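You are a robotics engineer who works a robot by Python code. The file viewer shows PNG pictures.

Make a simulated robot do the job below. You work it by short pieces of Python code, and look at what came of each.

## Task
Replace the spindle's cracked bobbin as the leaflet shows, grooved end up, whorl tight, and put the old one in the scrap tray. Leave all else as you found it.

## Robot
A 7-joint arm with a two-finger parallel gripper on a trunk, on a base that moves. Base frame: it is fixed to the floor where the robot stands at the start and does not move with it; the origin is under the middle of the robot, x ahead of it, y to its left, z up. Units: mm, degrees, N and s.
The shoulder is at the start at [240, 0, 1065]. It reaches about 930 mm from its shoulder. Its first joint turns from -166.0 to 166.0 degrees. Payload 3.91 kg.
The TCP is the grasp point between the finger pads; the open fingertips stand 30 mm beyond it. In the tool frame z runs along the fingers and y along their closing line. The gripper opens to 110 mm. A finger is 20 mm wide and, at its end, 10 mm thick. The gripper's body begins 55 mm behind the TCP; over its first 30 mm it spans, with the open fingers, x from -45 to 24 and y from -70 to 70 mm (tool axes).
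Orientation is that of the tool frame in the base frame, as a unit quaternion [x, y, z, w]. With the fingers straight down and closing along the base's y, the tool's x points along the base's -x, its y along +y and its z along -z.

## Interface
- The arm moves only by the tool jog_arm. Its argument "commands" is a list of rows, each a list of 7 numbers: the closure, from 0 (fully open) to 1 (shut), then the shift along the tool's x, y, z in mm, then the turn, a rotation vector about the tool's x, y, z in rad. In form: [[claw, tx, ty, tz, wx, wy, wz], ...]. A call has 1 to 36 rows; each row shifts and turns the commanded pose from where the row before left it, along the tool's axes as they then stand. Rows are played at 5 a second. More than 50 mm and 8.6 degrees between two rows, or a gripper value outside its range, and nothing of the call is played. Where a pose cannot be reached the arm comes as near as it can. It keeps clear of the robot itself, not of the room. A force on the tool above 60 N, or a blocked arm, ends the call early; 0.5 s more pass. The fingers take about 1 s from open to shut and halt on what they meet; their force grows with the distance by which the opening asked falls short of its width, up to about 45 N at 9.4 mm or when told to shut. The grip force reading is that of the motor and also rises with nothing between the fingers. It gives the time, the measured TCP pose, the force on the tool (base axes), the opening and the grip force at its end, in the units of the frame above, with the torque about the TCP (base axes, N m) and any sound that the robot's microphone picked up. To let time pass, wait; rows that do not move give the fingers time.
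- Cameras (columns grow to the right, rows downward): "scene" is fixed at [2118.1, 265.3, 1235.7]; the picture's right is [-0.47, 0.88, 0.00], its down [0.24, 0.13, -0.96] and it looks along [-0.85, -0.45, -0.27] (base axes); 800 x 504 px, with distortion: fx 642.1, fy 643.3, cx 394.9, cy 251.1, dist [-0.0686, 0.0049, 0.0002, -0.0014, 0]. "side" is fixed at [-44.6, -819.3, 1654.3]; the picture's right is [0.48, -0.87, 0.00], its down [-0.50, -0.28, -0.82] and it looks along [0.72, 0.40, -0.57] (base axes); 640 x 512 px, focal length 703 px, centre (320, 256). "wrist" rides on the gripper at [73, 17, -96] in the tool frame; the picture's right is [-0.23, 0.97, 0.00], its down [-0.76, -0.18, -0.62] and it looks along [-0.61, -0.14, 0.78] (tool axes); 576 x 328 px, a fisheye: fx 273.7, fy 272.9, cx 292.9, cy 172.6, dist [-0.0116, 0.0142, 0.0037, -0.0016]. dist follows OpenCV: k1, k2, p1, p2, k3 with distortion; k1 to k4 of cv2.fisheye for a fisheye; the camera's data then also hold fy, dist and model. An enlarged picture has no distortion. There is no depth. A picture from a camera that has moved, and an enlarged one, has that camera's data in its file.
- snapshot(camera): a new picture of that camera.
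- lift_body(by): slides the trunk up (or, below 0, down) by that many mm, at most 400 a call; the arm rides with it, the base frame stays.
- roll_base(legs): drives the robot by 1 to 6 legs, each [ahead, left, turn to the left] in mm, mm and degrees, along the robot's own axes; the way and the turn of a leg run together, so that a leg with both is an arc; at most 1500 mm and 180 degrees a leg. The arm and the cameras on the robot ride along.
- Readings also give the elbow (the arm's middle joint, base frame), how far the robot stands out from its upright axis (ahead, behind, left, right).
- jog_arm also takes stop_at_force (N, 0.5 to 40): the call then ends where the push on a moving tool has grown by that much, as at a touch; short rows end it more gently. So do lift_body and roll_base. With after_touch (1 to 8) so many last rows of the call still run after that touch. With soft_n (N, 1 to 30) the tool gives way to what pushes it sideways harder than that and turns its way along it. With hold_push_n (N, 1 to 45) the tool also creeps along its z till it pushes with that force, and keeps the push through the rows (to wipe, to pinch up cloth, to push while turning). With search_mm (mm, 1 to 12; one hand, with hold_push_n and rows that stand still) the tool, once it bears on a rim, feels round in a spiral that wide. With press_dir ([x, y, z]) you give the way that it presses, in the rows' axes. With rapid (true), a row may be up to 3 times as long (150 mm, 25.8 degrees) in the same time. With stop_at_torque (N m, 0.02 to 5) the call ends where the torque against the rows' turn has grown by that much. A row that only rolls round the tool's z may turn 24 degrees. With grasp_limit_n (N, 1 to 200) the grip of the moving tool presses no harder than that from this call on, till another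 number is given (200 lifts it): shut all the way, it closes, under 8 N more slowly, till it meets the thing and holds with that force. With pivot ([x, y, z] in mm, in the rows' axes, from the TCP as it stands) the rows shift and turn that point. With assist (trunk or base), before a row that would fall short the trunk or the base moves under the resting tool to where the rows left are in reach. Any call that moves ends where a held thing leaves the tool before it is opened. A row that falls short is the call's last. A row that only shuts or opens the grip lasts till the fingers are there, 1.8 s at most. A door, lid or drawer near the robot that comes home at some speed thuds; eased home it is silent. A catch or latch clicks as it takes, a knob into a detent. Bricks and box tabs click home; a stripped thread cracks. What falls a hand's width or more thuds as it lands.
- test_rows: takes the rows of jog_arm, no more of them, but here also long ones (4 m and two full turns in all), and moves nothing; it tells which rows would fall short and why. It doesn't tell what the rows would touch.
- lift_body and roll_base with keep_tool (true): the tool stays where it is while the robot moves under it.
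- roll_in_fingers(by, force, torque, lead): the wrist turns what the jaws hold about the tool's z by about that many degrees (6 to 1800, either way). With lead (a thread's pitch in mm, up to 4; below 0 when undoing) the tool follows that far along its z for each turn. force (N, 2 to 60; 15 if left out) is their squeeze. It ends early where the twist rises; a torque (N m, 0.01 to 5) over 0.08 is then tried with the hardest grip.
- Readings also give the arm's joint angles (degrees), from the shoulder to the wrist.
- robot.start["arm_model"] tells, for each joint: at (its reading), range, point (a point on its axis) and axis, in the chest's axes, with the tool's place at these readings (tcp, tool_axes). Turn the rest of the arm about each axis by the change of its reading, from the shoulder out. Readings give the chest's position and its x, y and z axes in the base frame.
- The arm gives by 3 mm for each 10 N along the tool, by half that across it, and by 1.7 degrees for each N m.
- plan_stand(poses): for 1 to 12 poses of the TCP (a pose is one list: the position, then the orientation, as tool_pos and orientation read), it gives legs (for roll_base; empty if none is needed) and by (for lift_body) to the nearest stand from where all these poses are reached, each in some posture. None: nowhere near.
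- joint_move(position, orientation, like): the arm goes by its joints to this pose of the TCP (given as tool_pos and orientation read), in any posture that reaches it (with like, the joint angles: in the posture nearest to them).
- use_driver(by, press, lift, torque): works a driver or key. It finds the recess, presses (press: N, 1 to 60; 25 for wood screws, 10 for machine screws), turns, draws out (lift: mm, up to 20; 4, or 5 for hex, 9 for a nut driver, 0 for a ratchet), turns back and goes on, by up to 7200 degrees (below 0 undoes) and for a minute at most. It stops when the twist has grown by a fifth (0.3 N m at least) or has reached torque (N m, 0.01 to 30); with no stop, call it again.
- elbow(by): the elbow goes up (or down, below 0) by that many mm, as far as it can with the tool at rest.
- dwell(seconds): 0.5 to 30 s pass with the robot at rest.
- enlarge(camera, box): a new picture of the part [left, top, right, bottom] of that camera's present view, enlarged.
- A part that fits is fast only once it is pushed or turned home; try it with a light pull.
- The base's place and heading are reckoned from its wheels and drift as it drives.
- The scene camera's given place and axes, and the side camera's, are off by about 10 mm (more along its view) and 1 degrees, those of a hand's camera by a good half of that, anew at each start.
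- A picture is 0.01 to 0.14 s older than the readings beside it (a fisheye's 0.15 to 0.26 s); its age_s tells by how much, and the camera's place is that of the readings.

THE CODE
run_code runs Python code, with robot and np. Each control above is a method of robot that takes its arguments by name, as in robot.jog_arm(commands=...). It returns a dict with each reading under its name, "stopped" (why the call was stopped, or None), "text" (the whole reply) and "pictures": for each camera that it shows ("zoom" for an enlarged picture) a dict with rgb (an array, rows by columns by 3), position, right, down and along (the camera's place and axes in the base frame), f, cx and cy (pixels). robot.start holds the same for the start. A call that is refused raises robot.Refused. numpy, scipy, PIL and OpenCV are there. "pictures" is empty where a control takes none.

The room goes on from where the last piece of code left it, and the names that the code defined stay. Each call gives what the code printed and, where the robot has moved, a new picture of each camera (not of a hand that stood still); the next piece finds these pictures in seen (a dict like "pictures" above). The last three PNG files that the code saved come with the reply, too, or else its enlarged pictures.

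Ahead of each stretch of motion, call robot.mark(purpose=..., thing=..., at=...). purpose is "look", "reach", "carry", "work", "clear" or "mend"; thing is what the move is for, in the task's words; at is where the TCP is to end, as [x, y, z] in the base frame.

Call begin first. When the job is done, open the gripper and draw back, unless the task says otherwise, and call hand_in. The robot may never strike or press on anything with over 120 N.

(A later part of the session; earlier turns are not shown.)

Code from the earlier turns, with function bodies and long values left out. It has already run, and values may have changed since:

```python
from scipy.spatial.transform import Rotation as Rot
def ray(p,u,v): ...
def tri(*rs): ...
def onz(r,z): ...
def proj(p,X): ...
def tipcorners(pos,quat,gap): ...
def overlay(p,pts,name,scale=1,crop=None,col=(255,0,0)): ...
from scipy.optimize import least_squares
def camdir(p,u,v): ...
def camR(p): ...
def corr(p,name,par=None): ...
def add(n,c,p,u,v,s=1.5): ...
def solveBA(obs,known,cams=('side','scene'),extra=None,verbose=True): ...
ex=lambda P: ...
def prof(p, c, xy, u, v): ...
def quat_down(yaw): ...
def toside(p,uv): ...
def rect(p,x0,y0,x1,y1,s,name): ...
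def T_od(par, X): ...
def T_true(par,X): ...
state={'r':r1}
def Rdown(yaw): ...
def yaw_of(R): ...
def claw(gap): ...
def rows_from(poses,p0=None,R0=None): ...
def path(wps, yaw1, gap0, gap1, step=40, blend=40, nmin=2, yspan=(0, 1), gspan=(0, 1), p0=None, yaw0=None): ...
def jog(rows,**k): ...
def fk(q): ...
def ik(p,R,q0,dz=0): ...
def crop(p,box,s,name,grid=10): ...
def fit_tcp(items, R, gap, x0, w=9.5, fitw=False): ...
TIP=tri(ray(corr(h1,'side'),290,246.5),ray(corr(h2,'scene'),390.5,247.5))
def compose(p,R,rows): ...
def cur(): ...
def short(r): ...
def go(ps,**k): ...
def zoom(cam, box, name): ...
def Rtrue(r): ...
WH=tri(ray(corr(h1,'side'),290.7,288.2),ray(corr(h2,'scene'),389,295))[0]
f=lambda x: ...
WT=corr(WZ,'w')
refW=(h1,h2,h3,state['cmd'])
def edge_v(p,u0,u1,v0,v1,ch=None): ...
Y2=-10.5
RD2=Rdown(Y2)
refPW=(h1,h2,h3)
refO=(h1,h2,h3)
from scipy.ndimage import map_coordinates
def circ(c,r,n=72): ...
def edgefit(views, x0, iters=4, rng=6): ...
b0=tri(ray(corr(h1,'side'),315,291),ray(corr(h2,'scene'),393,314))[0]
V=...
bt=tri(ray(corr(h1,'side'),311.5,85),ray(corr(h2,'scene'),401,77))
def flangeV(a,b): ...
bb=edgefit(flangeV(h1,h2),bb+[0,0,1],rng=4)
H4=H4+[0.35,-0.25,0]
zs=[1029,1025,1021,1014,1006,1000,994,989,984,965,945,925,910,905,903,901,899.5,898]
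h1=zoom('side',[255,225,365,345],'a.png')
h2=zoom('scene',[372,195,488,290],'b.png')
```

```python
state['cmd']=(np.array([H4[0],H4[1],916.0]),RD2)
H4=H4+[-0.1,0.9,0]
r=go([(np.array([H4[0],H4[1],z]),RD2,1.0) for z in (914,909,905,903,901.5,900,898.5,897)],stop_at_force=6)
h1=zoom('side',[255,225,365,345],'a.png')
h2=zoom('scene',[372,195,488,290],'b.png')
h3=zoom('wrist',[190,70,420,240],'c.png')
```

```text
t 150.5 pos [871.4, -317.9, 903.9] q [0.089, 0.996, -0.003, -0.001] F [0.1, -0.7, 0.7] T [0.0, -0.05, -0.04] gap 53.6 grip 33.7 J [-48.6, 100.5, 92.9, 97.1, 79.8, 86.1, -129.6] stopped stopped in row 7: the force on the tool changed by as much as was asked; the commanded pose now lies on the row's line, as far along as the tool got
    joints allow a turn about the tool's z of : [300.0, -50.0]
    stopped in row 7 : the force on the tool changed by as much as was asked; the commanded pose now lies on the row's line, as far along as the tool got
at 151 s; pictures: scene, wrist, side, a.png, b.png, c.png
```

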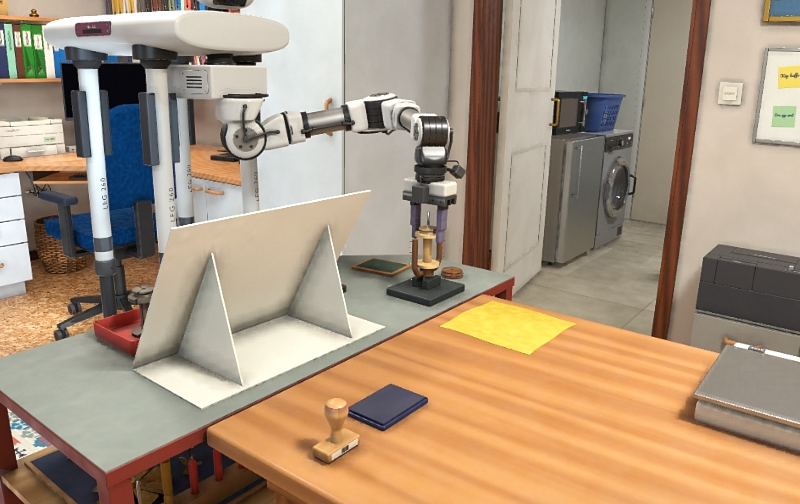

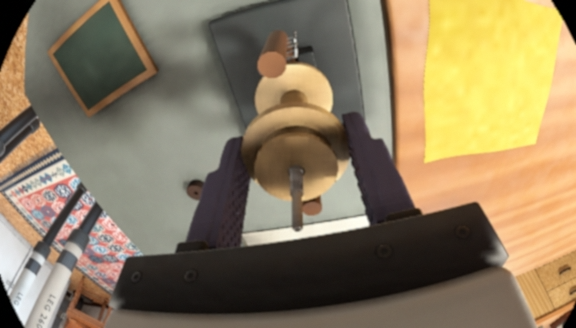

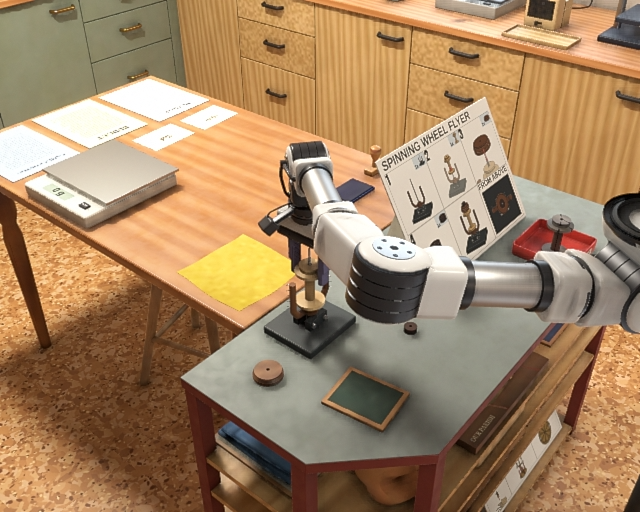

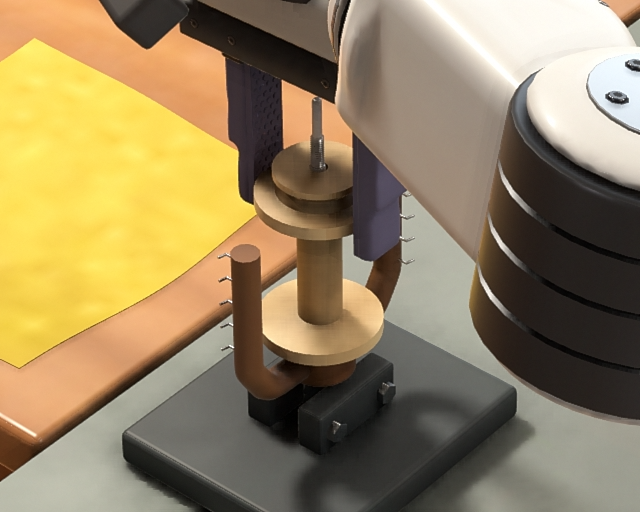

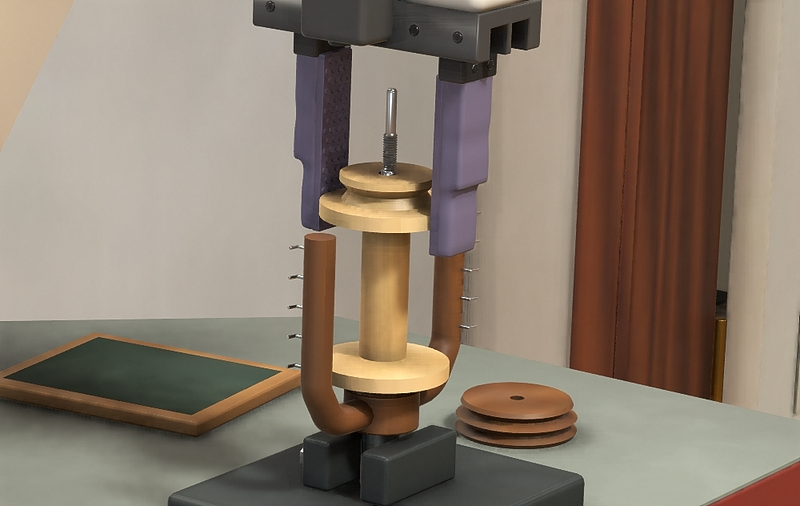

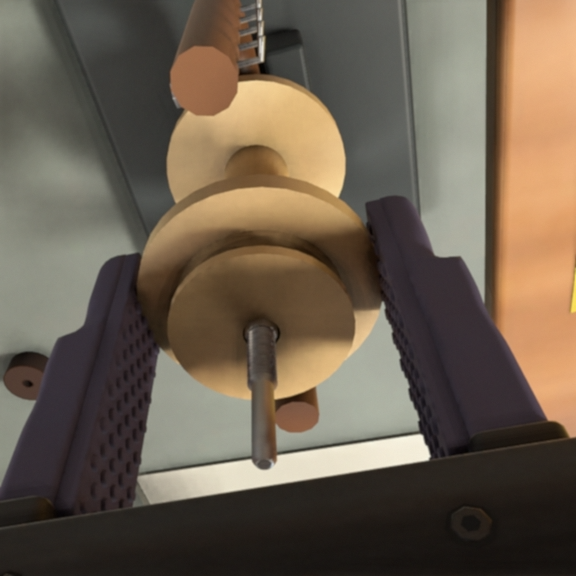

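```python
print('new top',tri(ray(corr(h1,'side'),318.5,166.5),ray(corr(h2,'scene'),388.5,173.5)))
print('old top',tri(ray(corr(refO[0],'side'),292,252.5),ray(corr(refO[1],'scene'),389,253.5)))
w1=zoom('side',[228,335,308,410],'a.png')
print('whorl then',tri(ray(corr(refPW[0],'side'),332,355),ray(corr(refPW[1],'scene'),353.5,292.5)))
print('whorl now',onz(ray(corr(h2,'scene'),516.5,397.5),766.5))
```

```text
new top (array([ 852.18, -303.23,  901.39]), [0.0, 0.0])
old top (array([ 851.38, -303.2 ,  901.24]), [0.2, 0.2])
whorl then (array([ 701.52, -302.01,  766.74]), [0.2, 0.2])
whorl now [ 704.89 -301.74  766.5 ]
at 151 s; pictures: a.png
```

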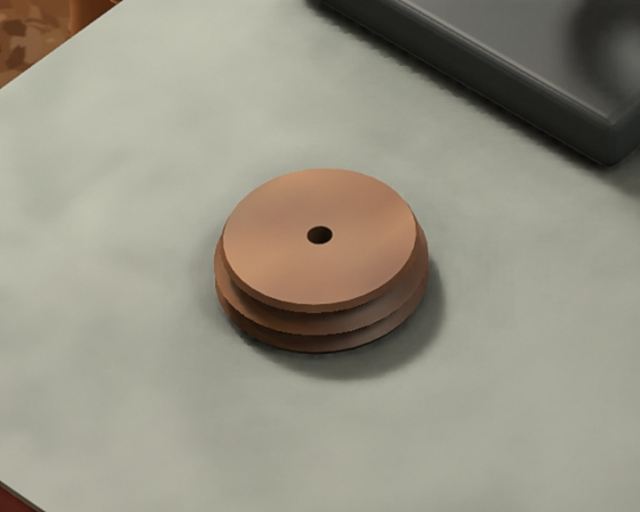

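```python
print('whorl now',tri(ray(corr(w1,'side'),319.5,234.7),ray(corr(h2,'scene'),516.5,397.5)))
state['cmd']=(np.array([H4[0],H4[1],902.5]),RD2); p0,_=cur()
robot.mark(purpose='clear',thing='new bobbin',at=[H4[0],H4[1],980])
r=go([(p0,RD2,claw(72))])
G5=np.array([722.3,-315.2,781.5])
robot.mark(purpose='reach',thing='whorl',at=list(G5))
ps=path([[p0[0],p0[1],992],[G5[0],G5[1],975],[G5[0],G5[1],803]],Y2,72,72,blend=[22,70],step=35)
ps+=[(G5+[0,0,z],RD2,claw(72)) for z in (11,5,1.5,0,0)]
r=go(ps); r9=r
h1=zoom('side',[215,300,315,400],'a.png')
h2=zoom('scene',[405,220,515,305],'b.png')
h3=zoom('wrist',[190,70,420,240],'c.png')
print(proj(WT,[0,0,14.8]))
```

```text
whorl now (array([ 702.69, -302.41,  765.84]), [0.2, 0.2])
t 151.3 pos [872.2, -316.3, 903.7] q [0.089, 0.996, -0.003, -0.001] F [-0.2, 0.2, -0.1] T [0.01, -0.04, 0.0] gap 71.2 grip 0.0 J [-48.5, 100.4, 93.0, 96.9, 79.8, 86.1, -129.5] stopped None
    mean force : [-0.22, 0.05, 0.05]
    joints allow a turn about the tool's z of : [300.0, -50.0]
t 154.8 pos [720.8, -315.8, 782.2] q [0.09, 0.996, -0.002, -0.001] F [-0.4, -0.5, -1.1] T [0.03, 0.01, -0.05] gap 71.2 grip 0.0 J [-61.5, 90.7, 101.7, 92.4, 89.7, 78.4, -112.5] stopped None
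    joints allow a turn about the tool's z of : [280.0, -60.0]
[[259.1  295.78]]
at 155 s; pictures: scene, wrist, side, a.png, b.png, c.png
```

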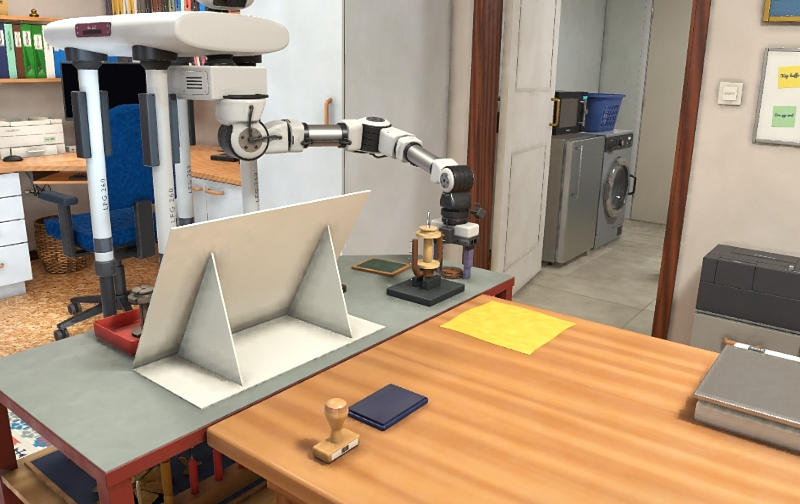

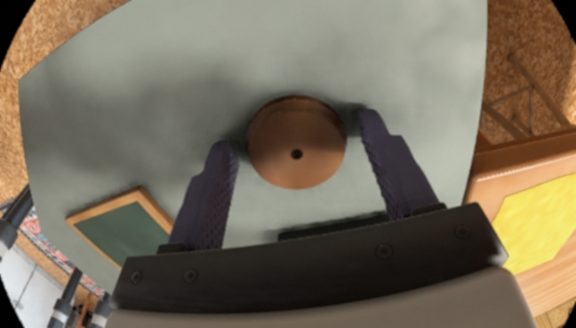

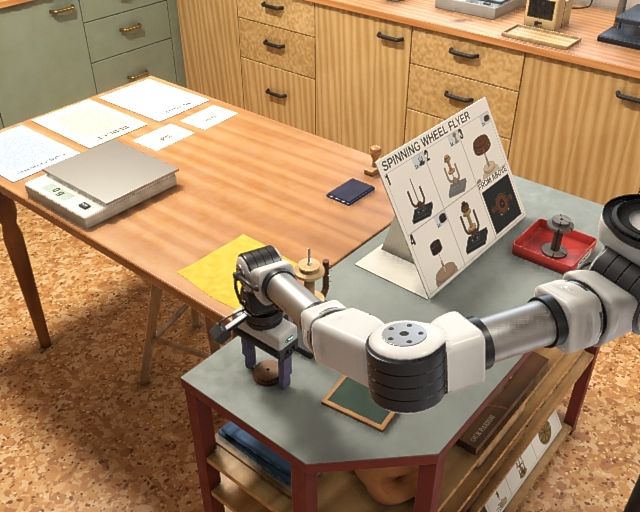

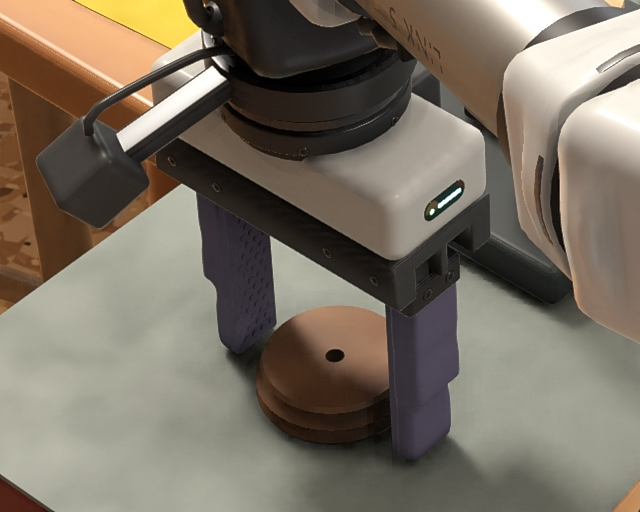

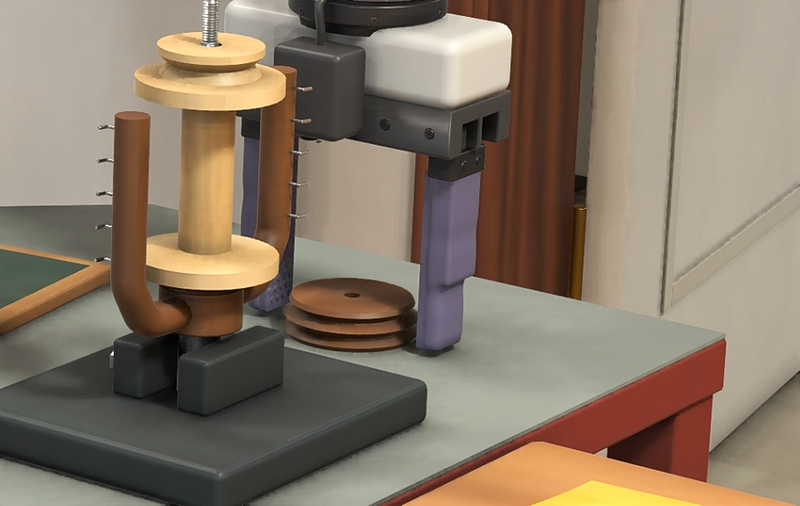

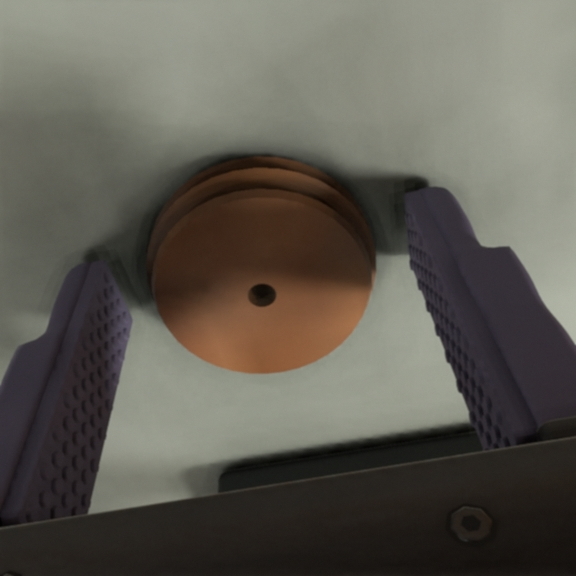

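```python
G5=G5+[0.6,0.5,-1.4]
r=go([(G5,RD2,claw(66)),(G5,RD2,claw(63)),(G5,RD2,1.0)],grasp_limit_n=36)
hg=zoom('wrist',[190,70,420,240],'c.png')
assert 50<r['finger_gap']<58 and not r['stopped']
H5=np.array([872.5,-316.2,973.])
robot.mark(purpose='carry',thing='whorl, onto the spindle',at=[872.5,-316.2,936])
ps=[(G5+[0,0,z],RD2,1.0) for z in (4,14)]
ps+=path([[G5[0],G5[1],985],[H5[0],H5[1],988],[H5[0],H5[1],977]],Y2,0,0,blend=[70,12],step=30,p0=ps[-1][0],yaw0=Y2)
ps+=[(H5+[0,0,1],RD2,1.0),(H5,RD2,1.0),(H5,RD2,1.0)]
r=go(ps); r10=r
h1=zoom('side',[265,200,365,300],'a.png')
h2=zoom('scene',[375,170,485,255],'b.png')
h3=zoom('wrist',[190,70,420,240],'c.png')
```

```text
t 156.3 pos [721.7, -315.3, 780.6] q [0.089, 0.996, -0.002, -0.001] F [0.1, 0.0, 0.2] T [0.01, -0.03, -0.01] gap 53.8 grip 35.6 J [-61.4, 90.6, 101.8, 92.4, 89.9, 78.3, -112.7] stopped None
    mean force : [-0.15, -0.15, 0.28]
    joints allow a turn about the tool's z of : [280.0, -60.0]
t 160.1 pos [872.9, -316.4, 974.1] q [0.089, 0.996, -0.002, -0.001] F [-0.1, 0.2, -0.3] T [0.0, -0.02, -0.01] gap 53.8 grip 35.5 J [-48.4, 105.8, 87.7, 94.5, 74.0, 91.2, -128.3] stopped None
    joints allow a turn about the tool's z of : [300.0, -50.0]
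at 160 s; pictures: scene, wrist, side, a.png, b.png, c.png
```

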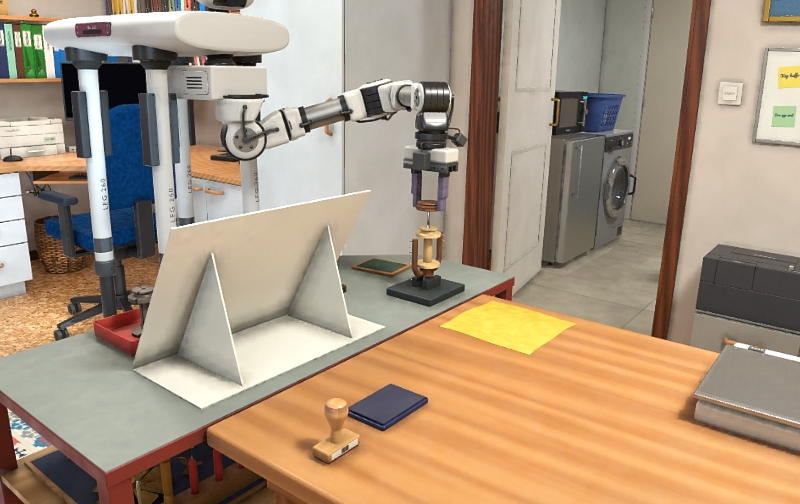

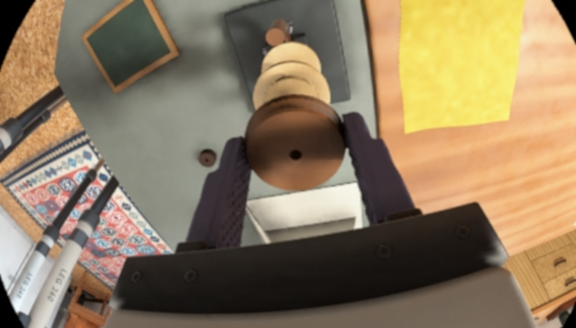

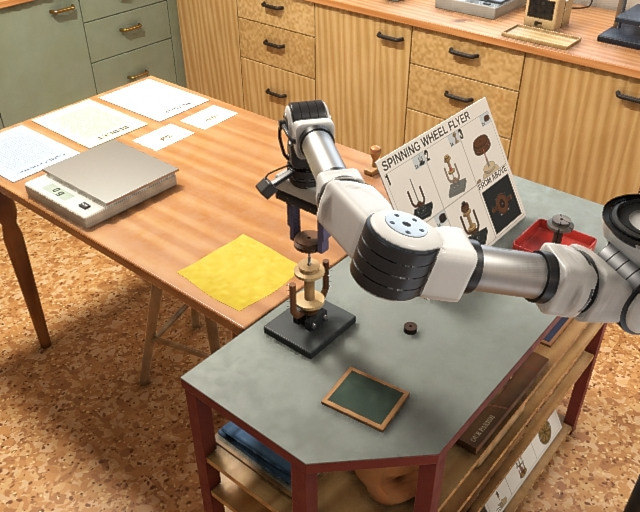

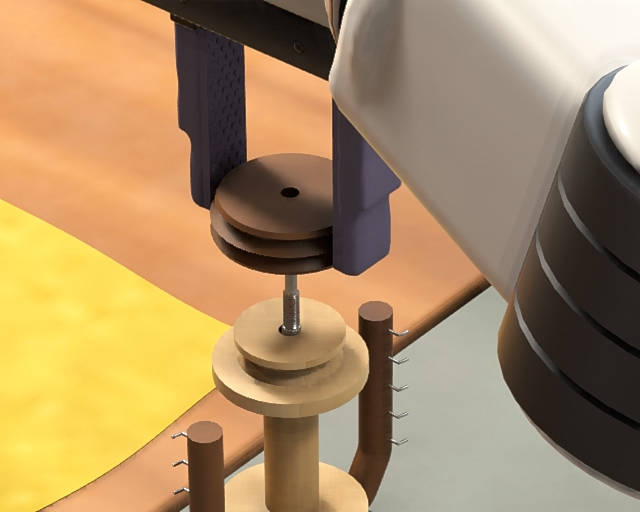

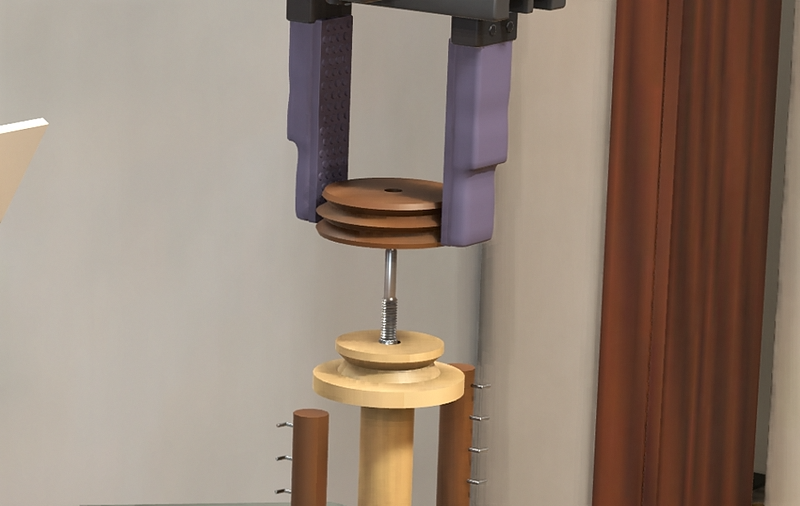

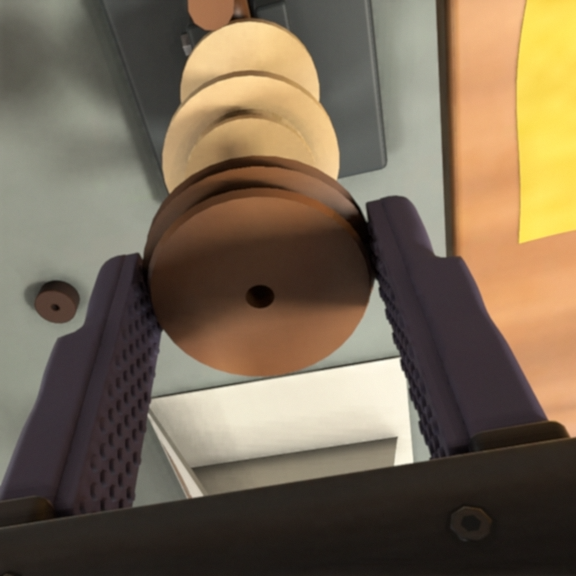

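```python
def darkc(p,u,v,ru,rv):
    a=p['rgb'][int(v-rv):int(v+rv+1),int(u-ru):int(u+ru+1)].astype(float).sum(2)
    bg=np.median(np.r_[a[0],a[-1],a[:,0],a[:,-1]]); lo=np.percentile(a,5)
    w=np.clip(((bg*0.8+lo*0.2)-a)/((bg-lo)*0.45),0,1); yy,xx=np.mgrid[:a.shape[0],:a.shape[1]]
    return int(u-ru)+(w*xx).sum()/w.sum(), int(v-rv)+(w*yy).sum()/w.sum()
a=darkc(h1,290,192,14,9); b=darkc(h2,393.5,190,14,4); print(a,b)
X=tri(ray(corr(h1,'side'),*a),ray(corr(h2,'scene'),*b)); print(X,X[0]-WH, X[0]-TIP[0])
pts=np.r_[circ(X[0],3.3,16),circ(X[0],24.6),circ(X[0]+[0,0,-14.7],28),[TIP[0]+[0,0,-z] for z in range(0,40,5)]]
overlay(corr(h1,'side'),pts,'a.png',5,(195,140,385,340)); overlay(corr(h2,'scene'),pts,'b.png',5,(300,160,490,350))
```

```text
(np.float64(289.28939561655966), np.float64(192.30298870932035)) (np.float64(392.9451747536981), np.float64(189.98983560943756))
(array([ 852.32, -302.56,  958.53]), [0.1, 0.1]) [ 1.15  0.81 39.39] [ 1.23  0.79 21.63]
at 160 s; pictures: a.png, b.png
```

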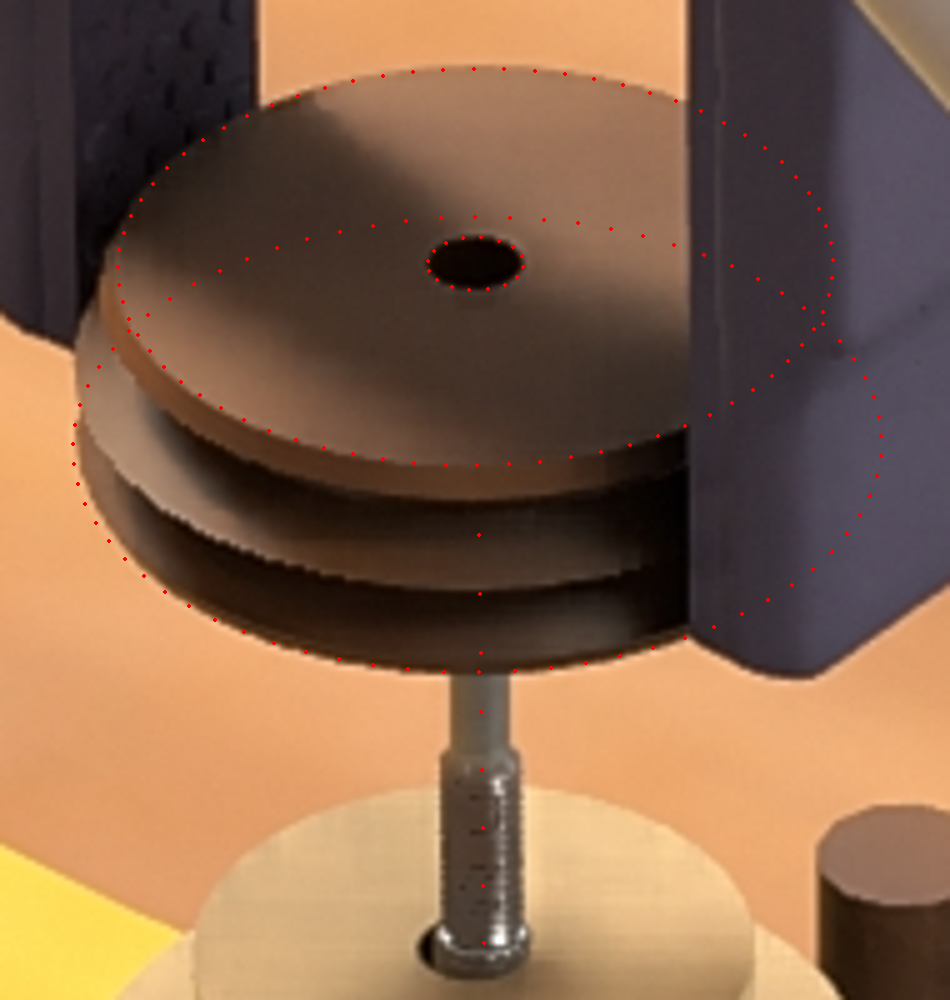

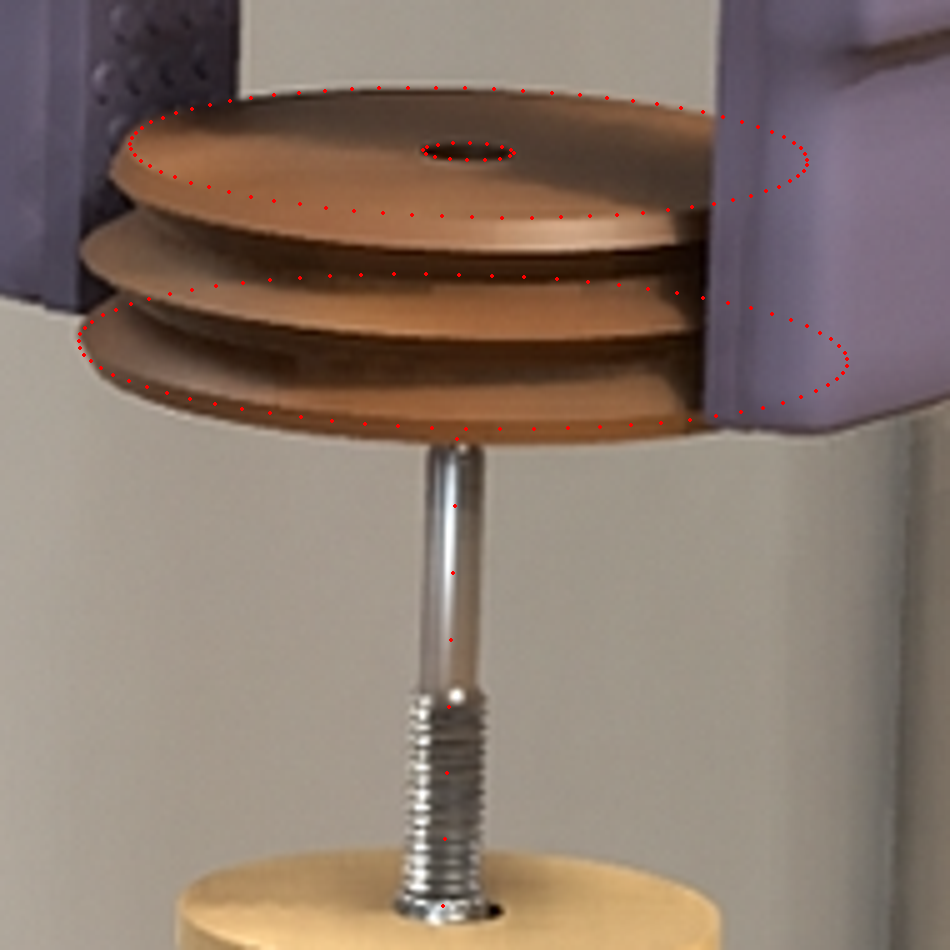

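```python
H5=H5+[-1.15,-0.8,0]
zs=[972.5,970,967.5,965,958,952,949.5,947.5,945,941,938.5,937,935.5,934,932.5]
r=go([(np.array([H5[0],H5[1],z]),RD2,1.0) for z in zs],stop_at_force=5)
h1=zoom('side',[265,200,365,300],'a.png')
h2=zoom('scene',[375,170,485,255],'b.png')
h3=zoom('wrist',[190,70,420,240],'c.png')
```

```text
t 162.7 pos [870.7, -317.0, 949.8] q [0.09, 0.996, 0.002, 0.001] F [0.8, 1.2, -0.3] T [0.04, -0.06, 0.03] gap 53.8 grip 35.4 J [-49.1, 104.2, 89.4, 96.2, 75.9, 88.8, -128.7] stopped stopped in row 10: the force on the tool changed by as much as was asked; the commanded pose now lies on the row's line, as far along as the tool got
    joints allow a turn about the tool's z of : [300.0, -50.0]
    stopped in row 10 : the force on the tool changed by as much as was asked; the commanded pose now lies on the row's line, as far along as the tool got
at 163 s; pictures: scene, wrist, side, a.png, b.png, c.png
```

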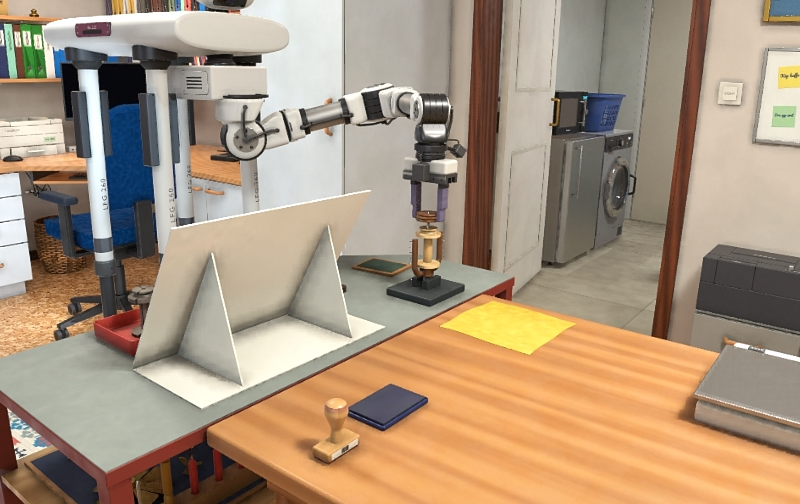

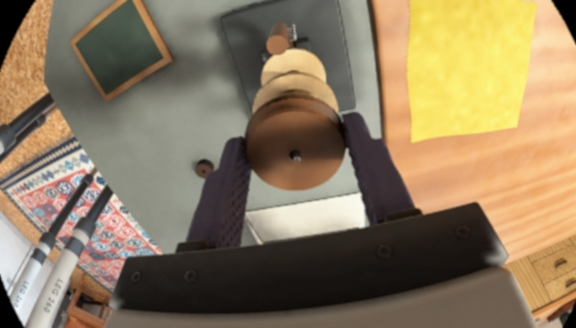

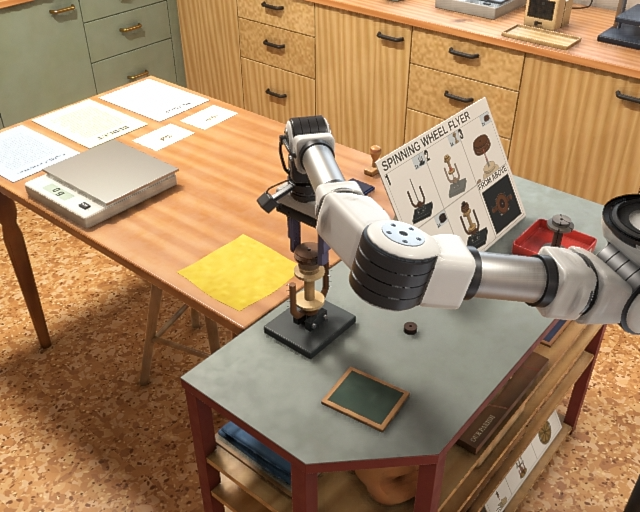

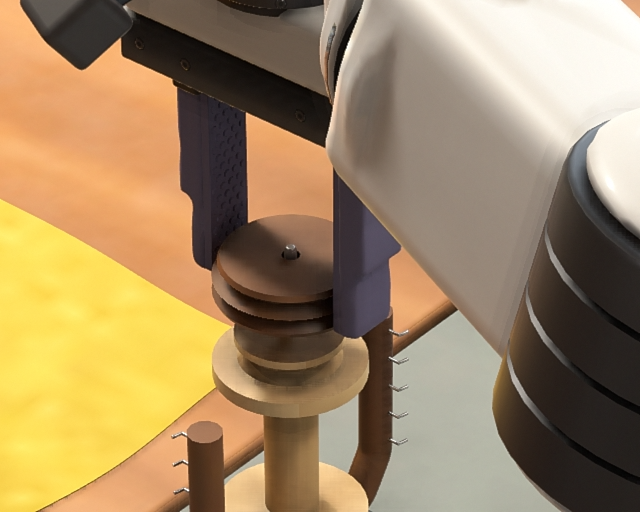

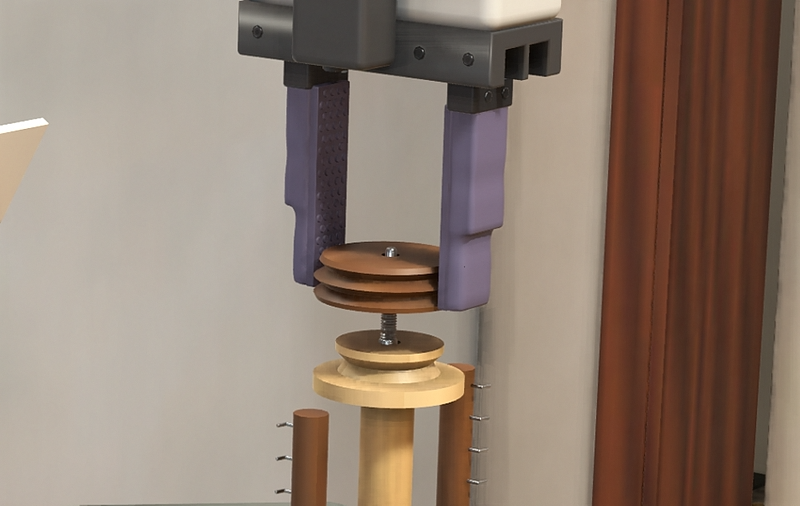

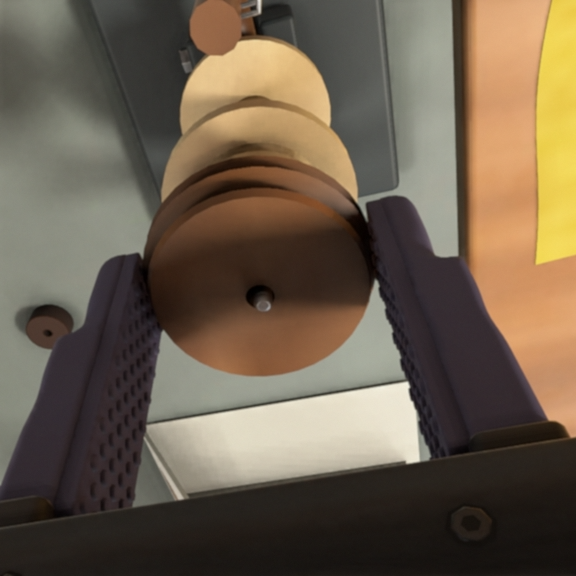

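```python
r11=r
def whorlV(a,b): return [('side',a,0,24.6,(100,215)),('side',a,0,24.6,(-180,-100)),('scene',b,0,24.6,(150,250))]
crop(h1,(250,225,330,285),12,'a.png',5); crop(h2,(350,230,430,275),12,'b.png',5); crop(h3,(230,270,295,330),12,'c.png',5)
```

```text
at 163 s; pictures: a.png, b.png, c.png
```

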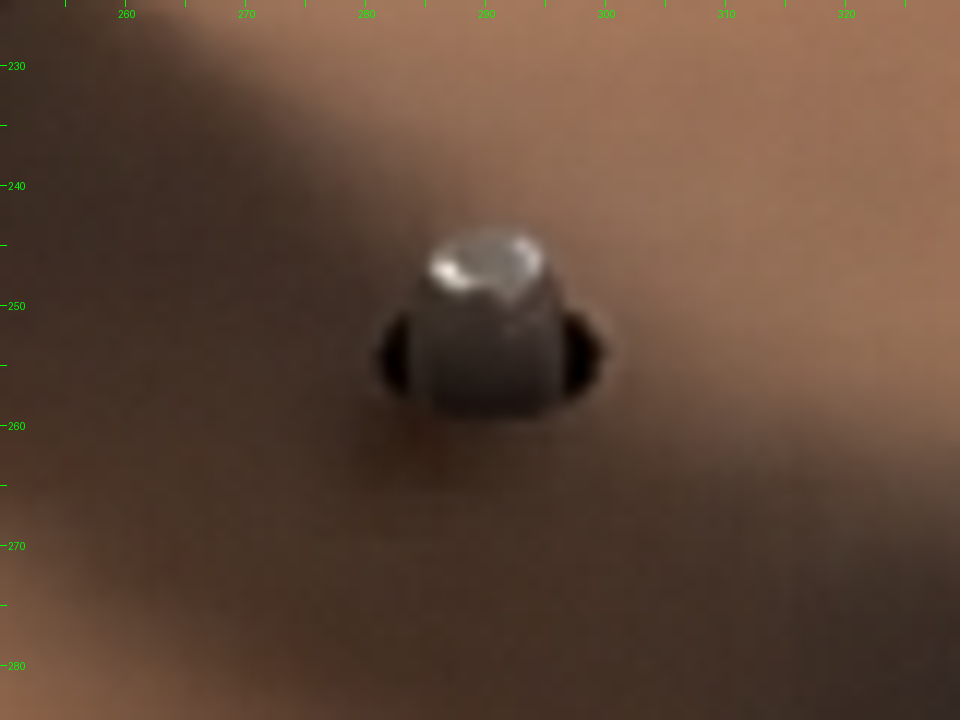

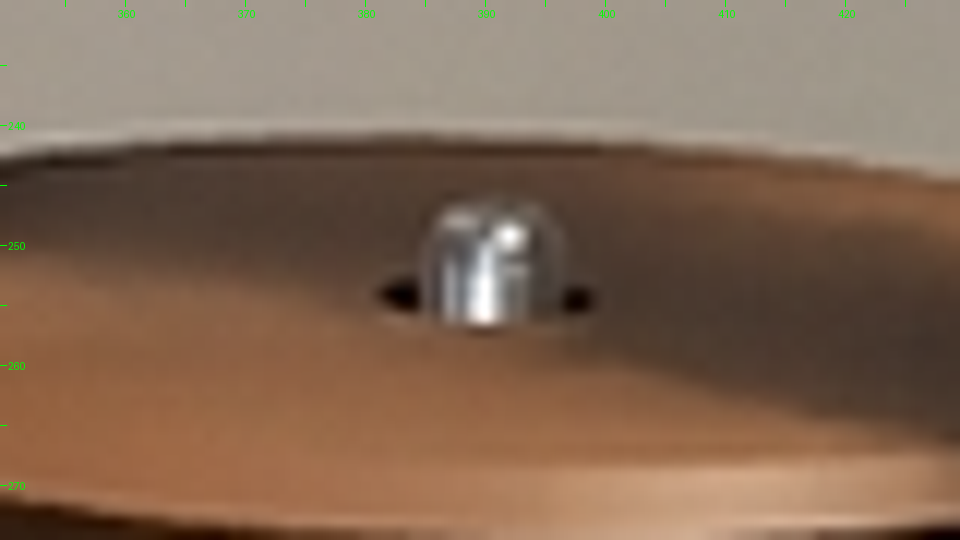

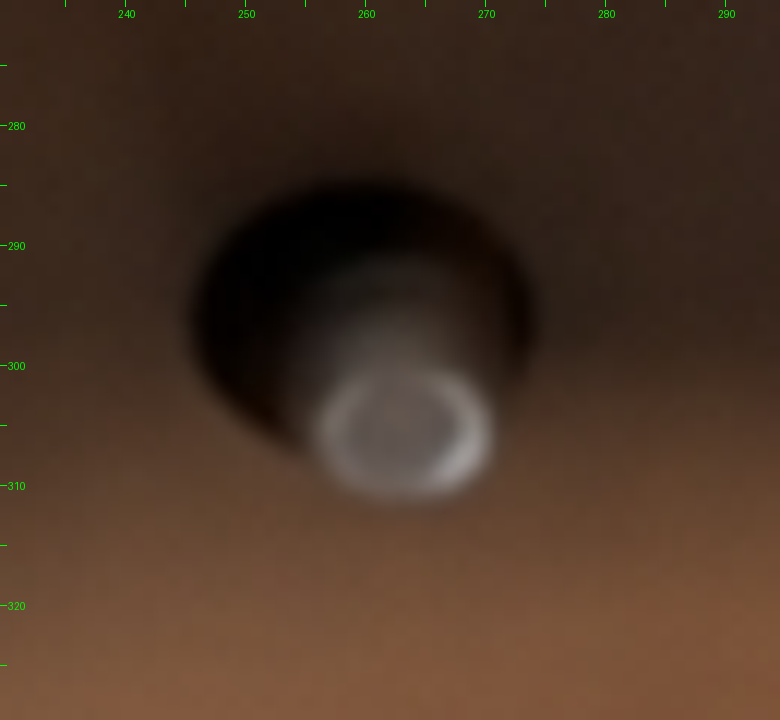

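```python
X=tri(ray(corr(h1,'side'),290.4,254.2),ray(corr(h2,'scene'),389.9,254.3)); print(X,X[0]-TIP[0],X[0]-WH)
dz=TIP[0][2]-X[0][2]
a=onz(ray(WT,259.8,296),15.0); b=onz(ray(WT,263,305.3),15.0-dz); print(a,b,'tip-hole world',RD2.apply(b-a))
```

```text
(array([ 850.45, -303.83,  934.19]), [0.1, 0.1]) [-0.64 -0.47 -2.71] [-0.71 -0.45 15.05]
[-0.23  0.11 15.  ] [-1.06  0.61 12.29] tip-hole world [0.91 0.34 2.71]
at 163 s; pictures: none, as the robot has not moved
```

```python
state['cmd']=(np.array([H5[0],H5[1],949.3]),RD2)
H5b=H5+[0.7,0.42,0]
ps=[(np.array([*(H5[:2]*.5+H5b[:2]*.5),949.5]),RD2,1.0),(np.array([*H5b[:2],949.5]),RD2,1.0)]
ps+=[(np.array([*H5b[:2],z]),RD2,1.0) for z in (949,948,946.5,944,941,938.5,937,935.5,934,932.5)]
r=go(ps,stop_at_force=6)
h1=zoom('side',[265,200,365,300],'a.png')
h2=zoom('scene',[375,170,485,255],'b.png')
h3=zoom('wrist',[190,70,420,240],'c.png')
```

```text
t 165.7 pos [872.0, -317.4, 938.2] q [0.091, 0.996, 0.0, 0.001] F [0.3, 0.9, 0.4] T [-0.01, -0.01, -0.03] gap 53.8 grip 35.9 J [-48.9, 103.4, 90.5, 96.4, 76.7, 88.0, -128.9] stopped stopped in row 12: the force on the tool changed by as much as was asked; the commanded pose now lies on the row's line, as far along as the tool got
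    joints allow a turn about the tool's z of : [300.0, -50.0]
    stopped in row 12 : the force on the tool changed by as much as was asked; the commanded pose now lies on the row's line, as far along as the tool got
at 166 s; pictures: scene, wrist, side, a.png, b.png, c.png
```

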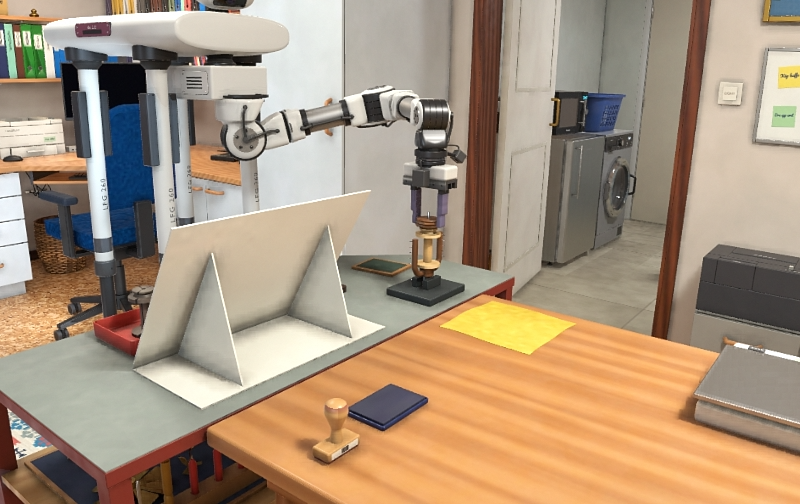

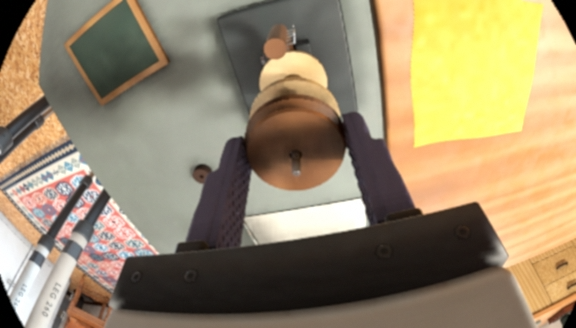

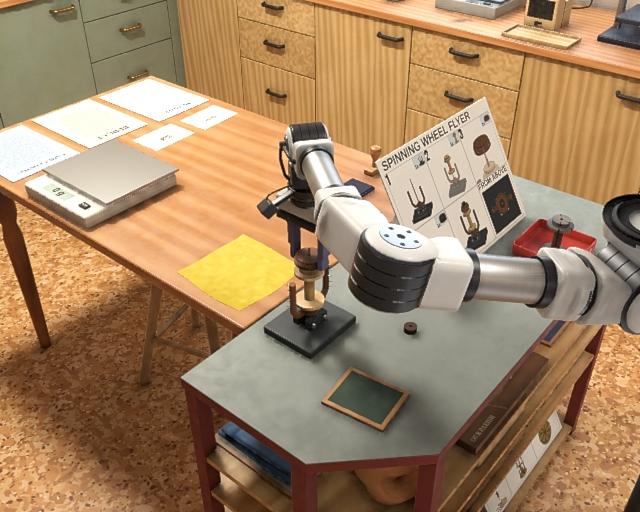

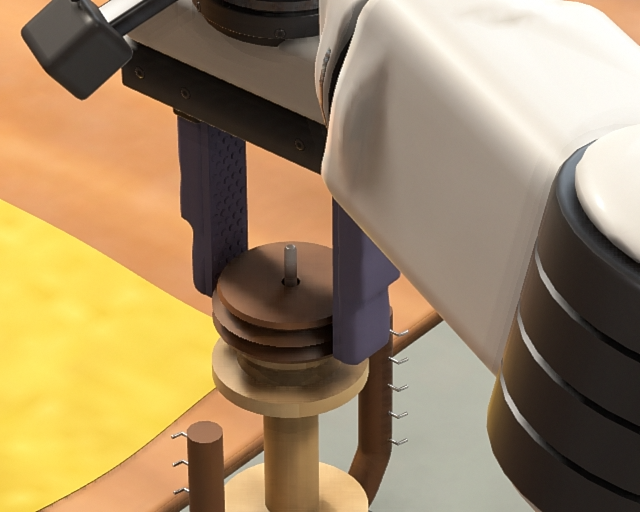

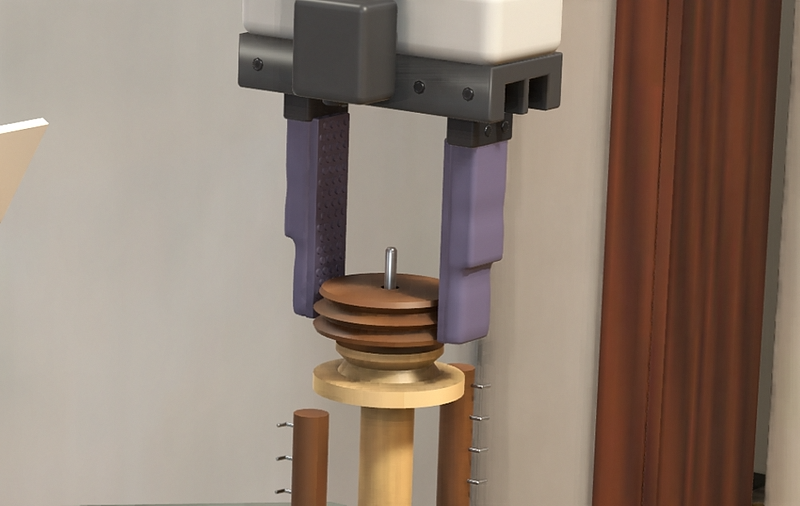

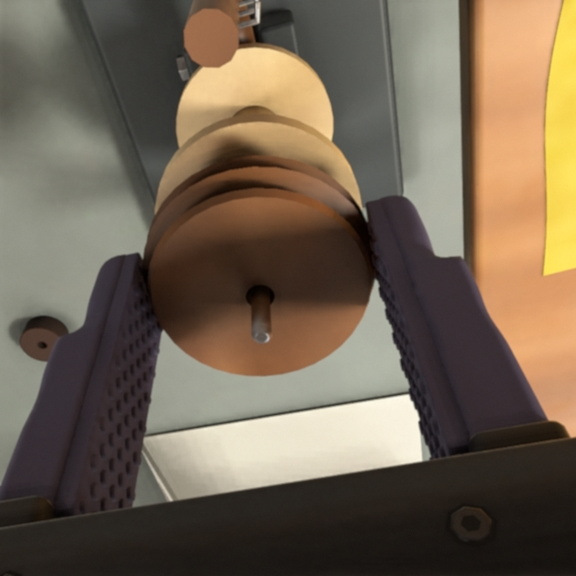

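```python
def whorl_h(p):
    return (edge_v(refW[1],385,400,349,360,0), edge_v(p,402,412,268,288))
def top_rise(p): return (281.33-edge_v(p,398,410,268,288))*0.373
print('above seat',top_rise(h2))
def roll(steps,c,dz=0,**k):
    rows=[[c,0,0,dz*s/360,0,0,float(np.radians(s))] for s in steps]
    r=robot.jog_arm(commands=rows,**k); state['r']=r; short(r); print('yaw',yaw_of(Rot.from_quat(r['orientation']))%360); return r
robot.mark(purpose='work',thing='whorl, screwed on tight',at=[872,-316.6,934.5])
r=roll([0,3,6,9,12]+[15]*16+[10],1.0,hold_push_n=4,stop_at_torque=0.15)
h2=zoom('scene',[375,170,485,255],'b.png'); print('above seat',top_rise(h2))
h3=zoom('wrist',[190,70,420,240],'c.png')
```

```text
above seat 3.008642459016381
t 170.5 pos [872.1, -317.9, 937.2] q [-0.571, 0.821, -0.002, -0.002] F [3.2, -0.9, 1.8] T [0.02, 0.02, 0.01] gap 53.8 grip 34.9 J [-48.2, 94.0, 82.3, 96.3, 84.9, 97.3, 149.6] stopped None
    joints allow a turn about the tool's z of : [20.0, -330.0]
yaw 69.63686845664395
above seat 2.1856117729393483
at 171 s; pictures: scene, wrist, side, b.png, c.png
```

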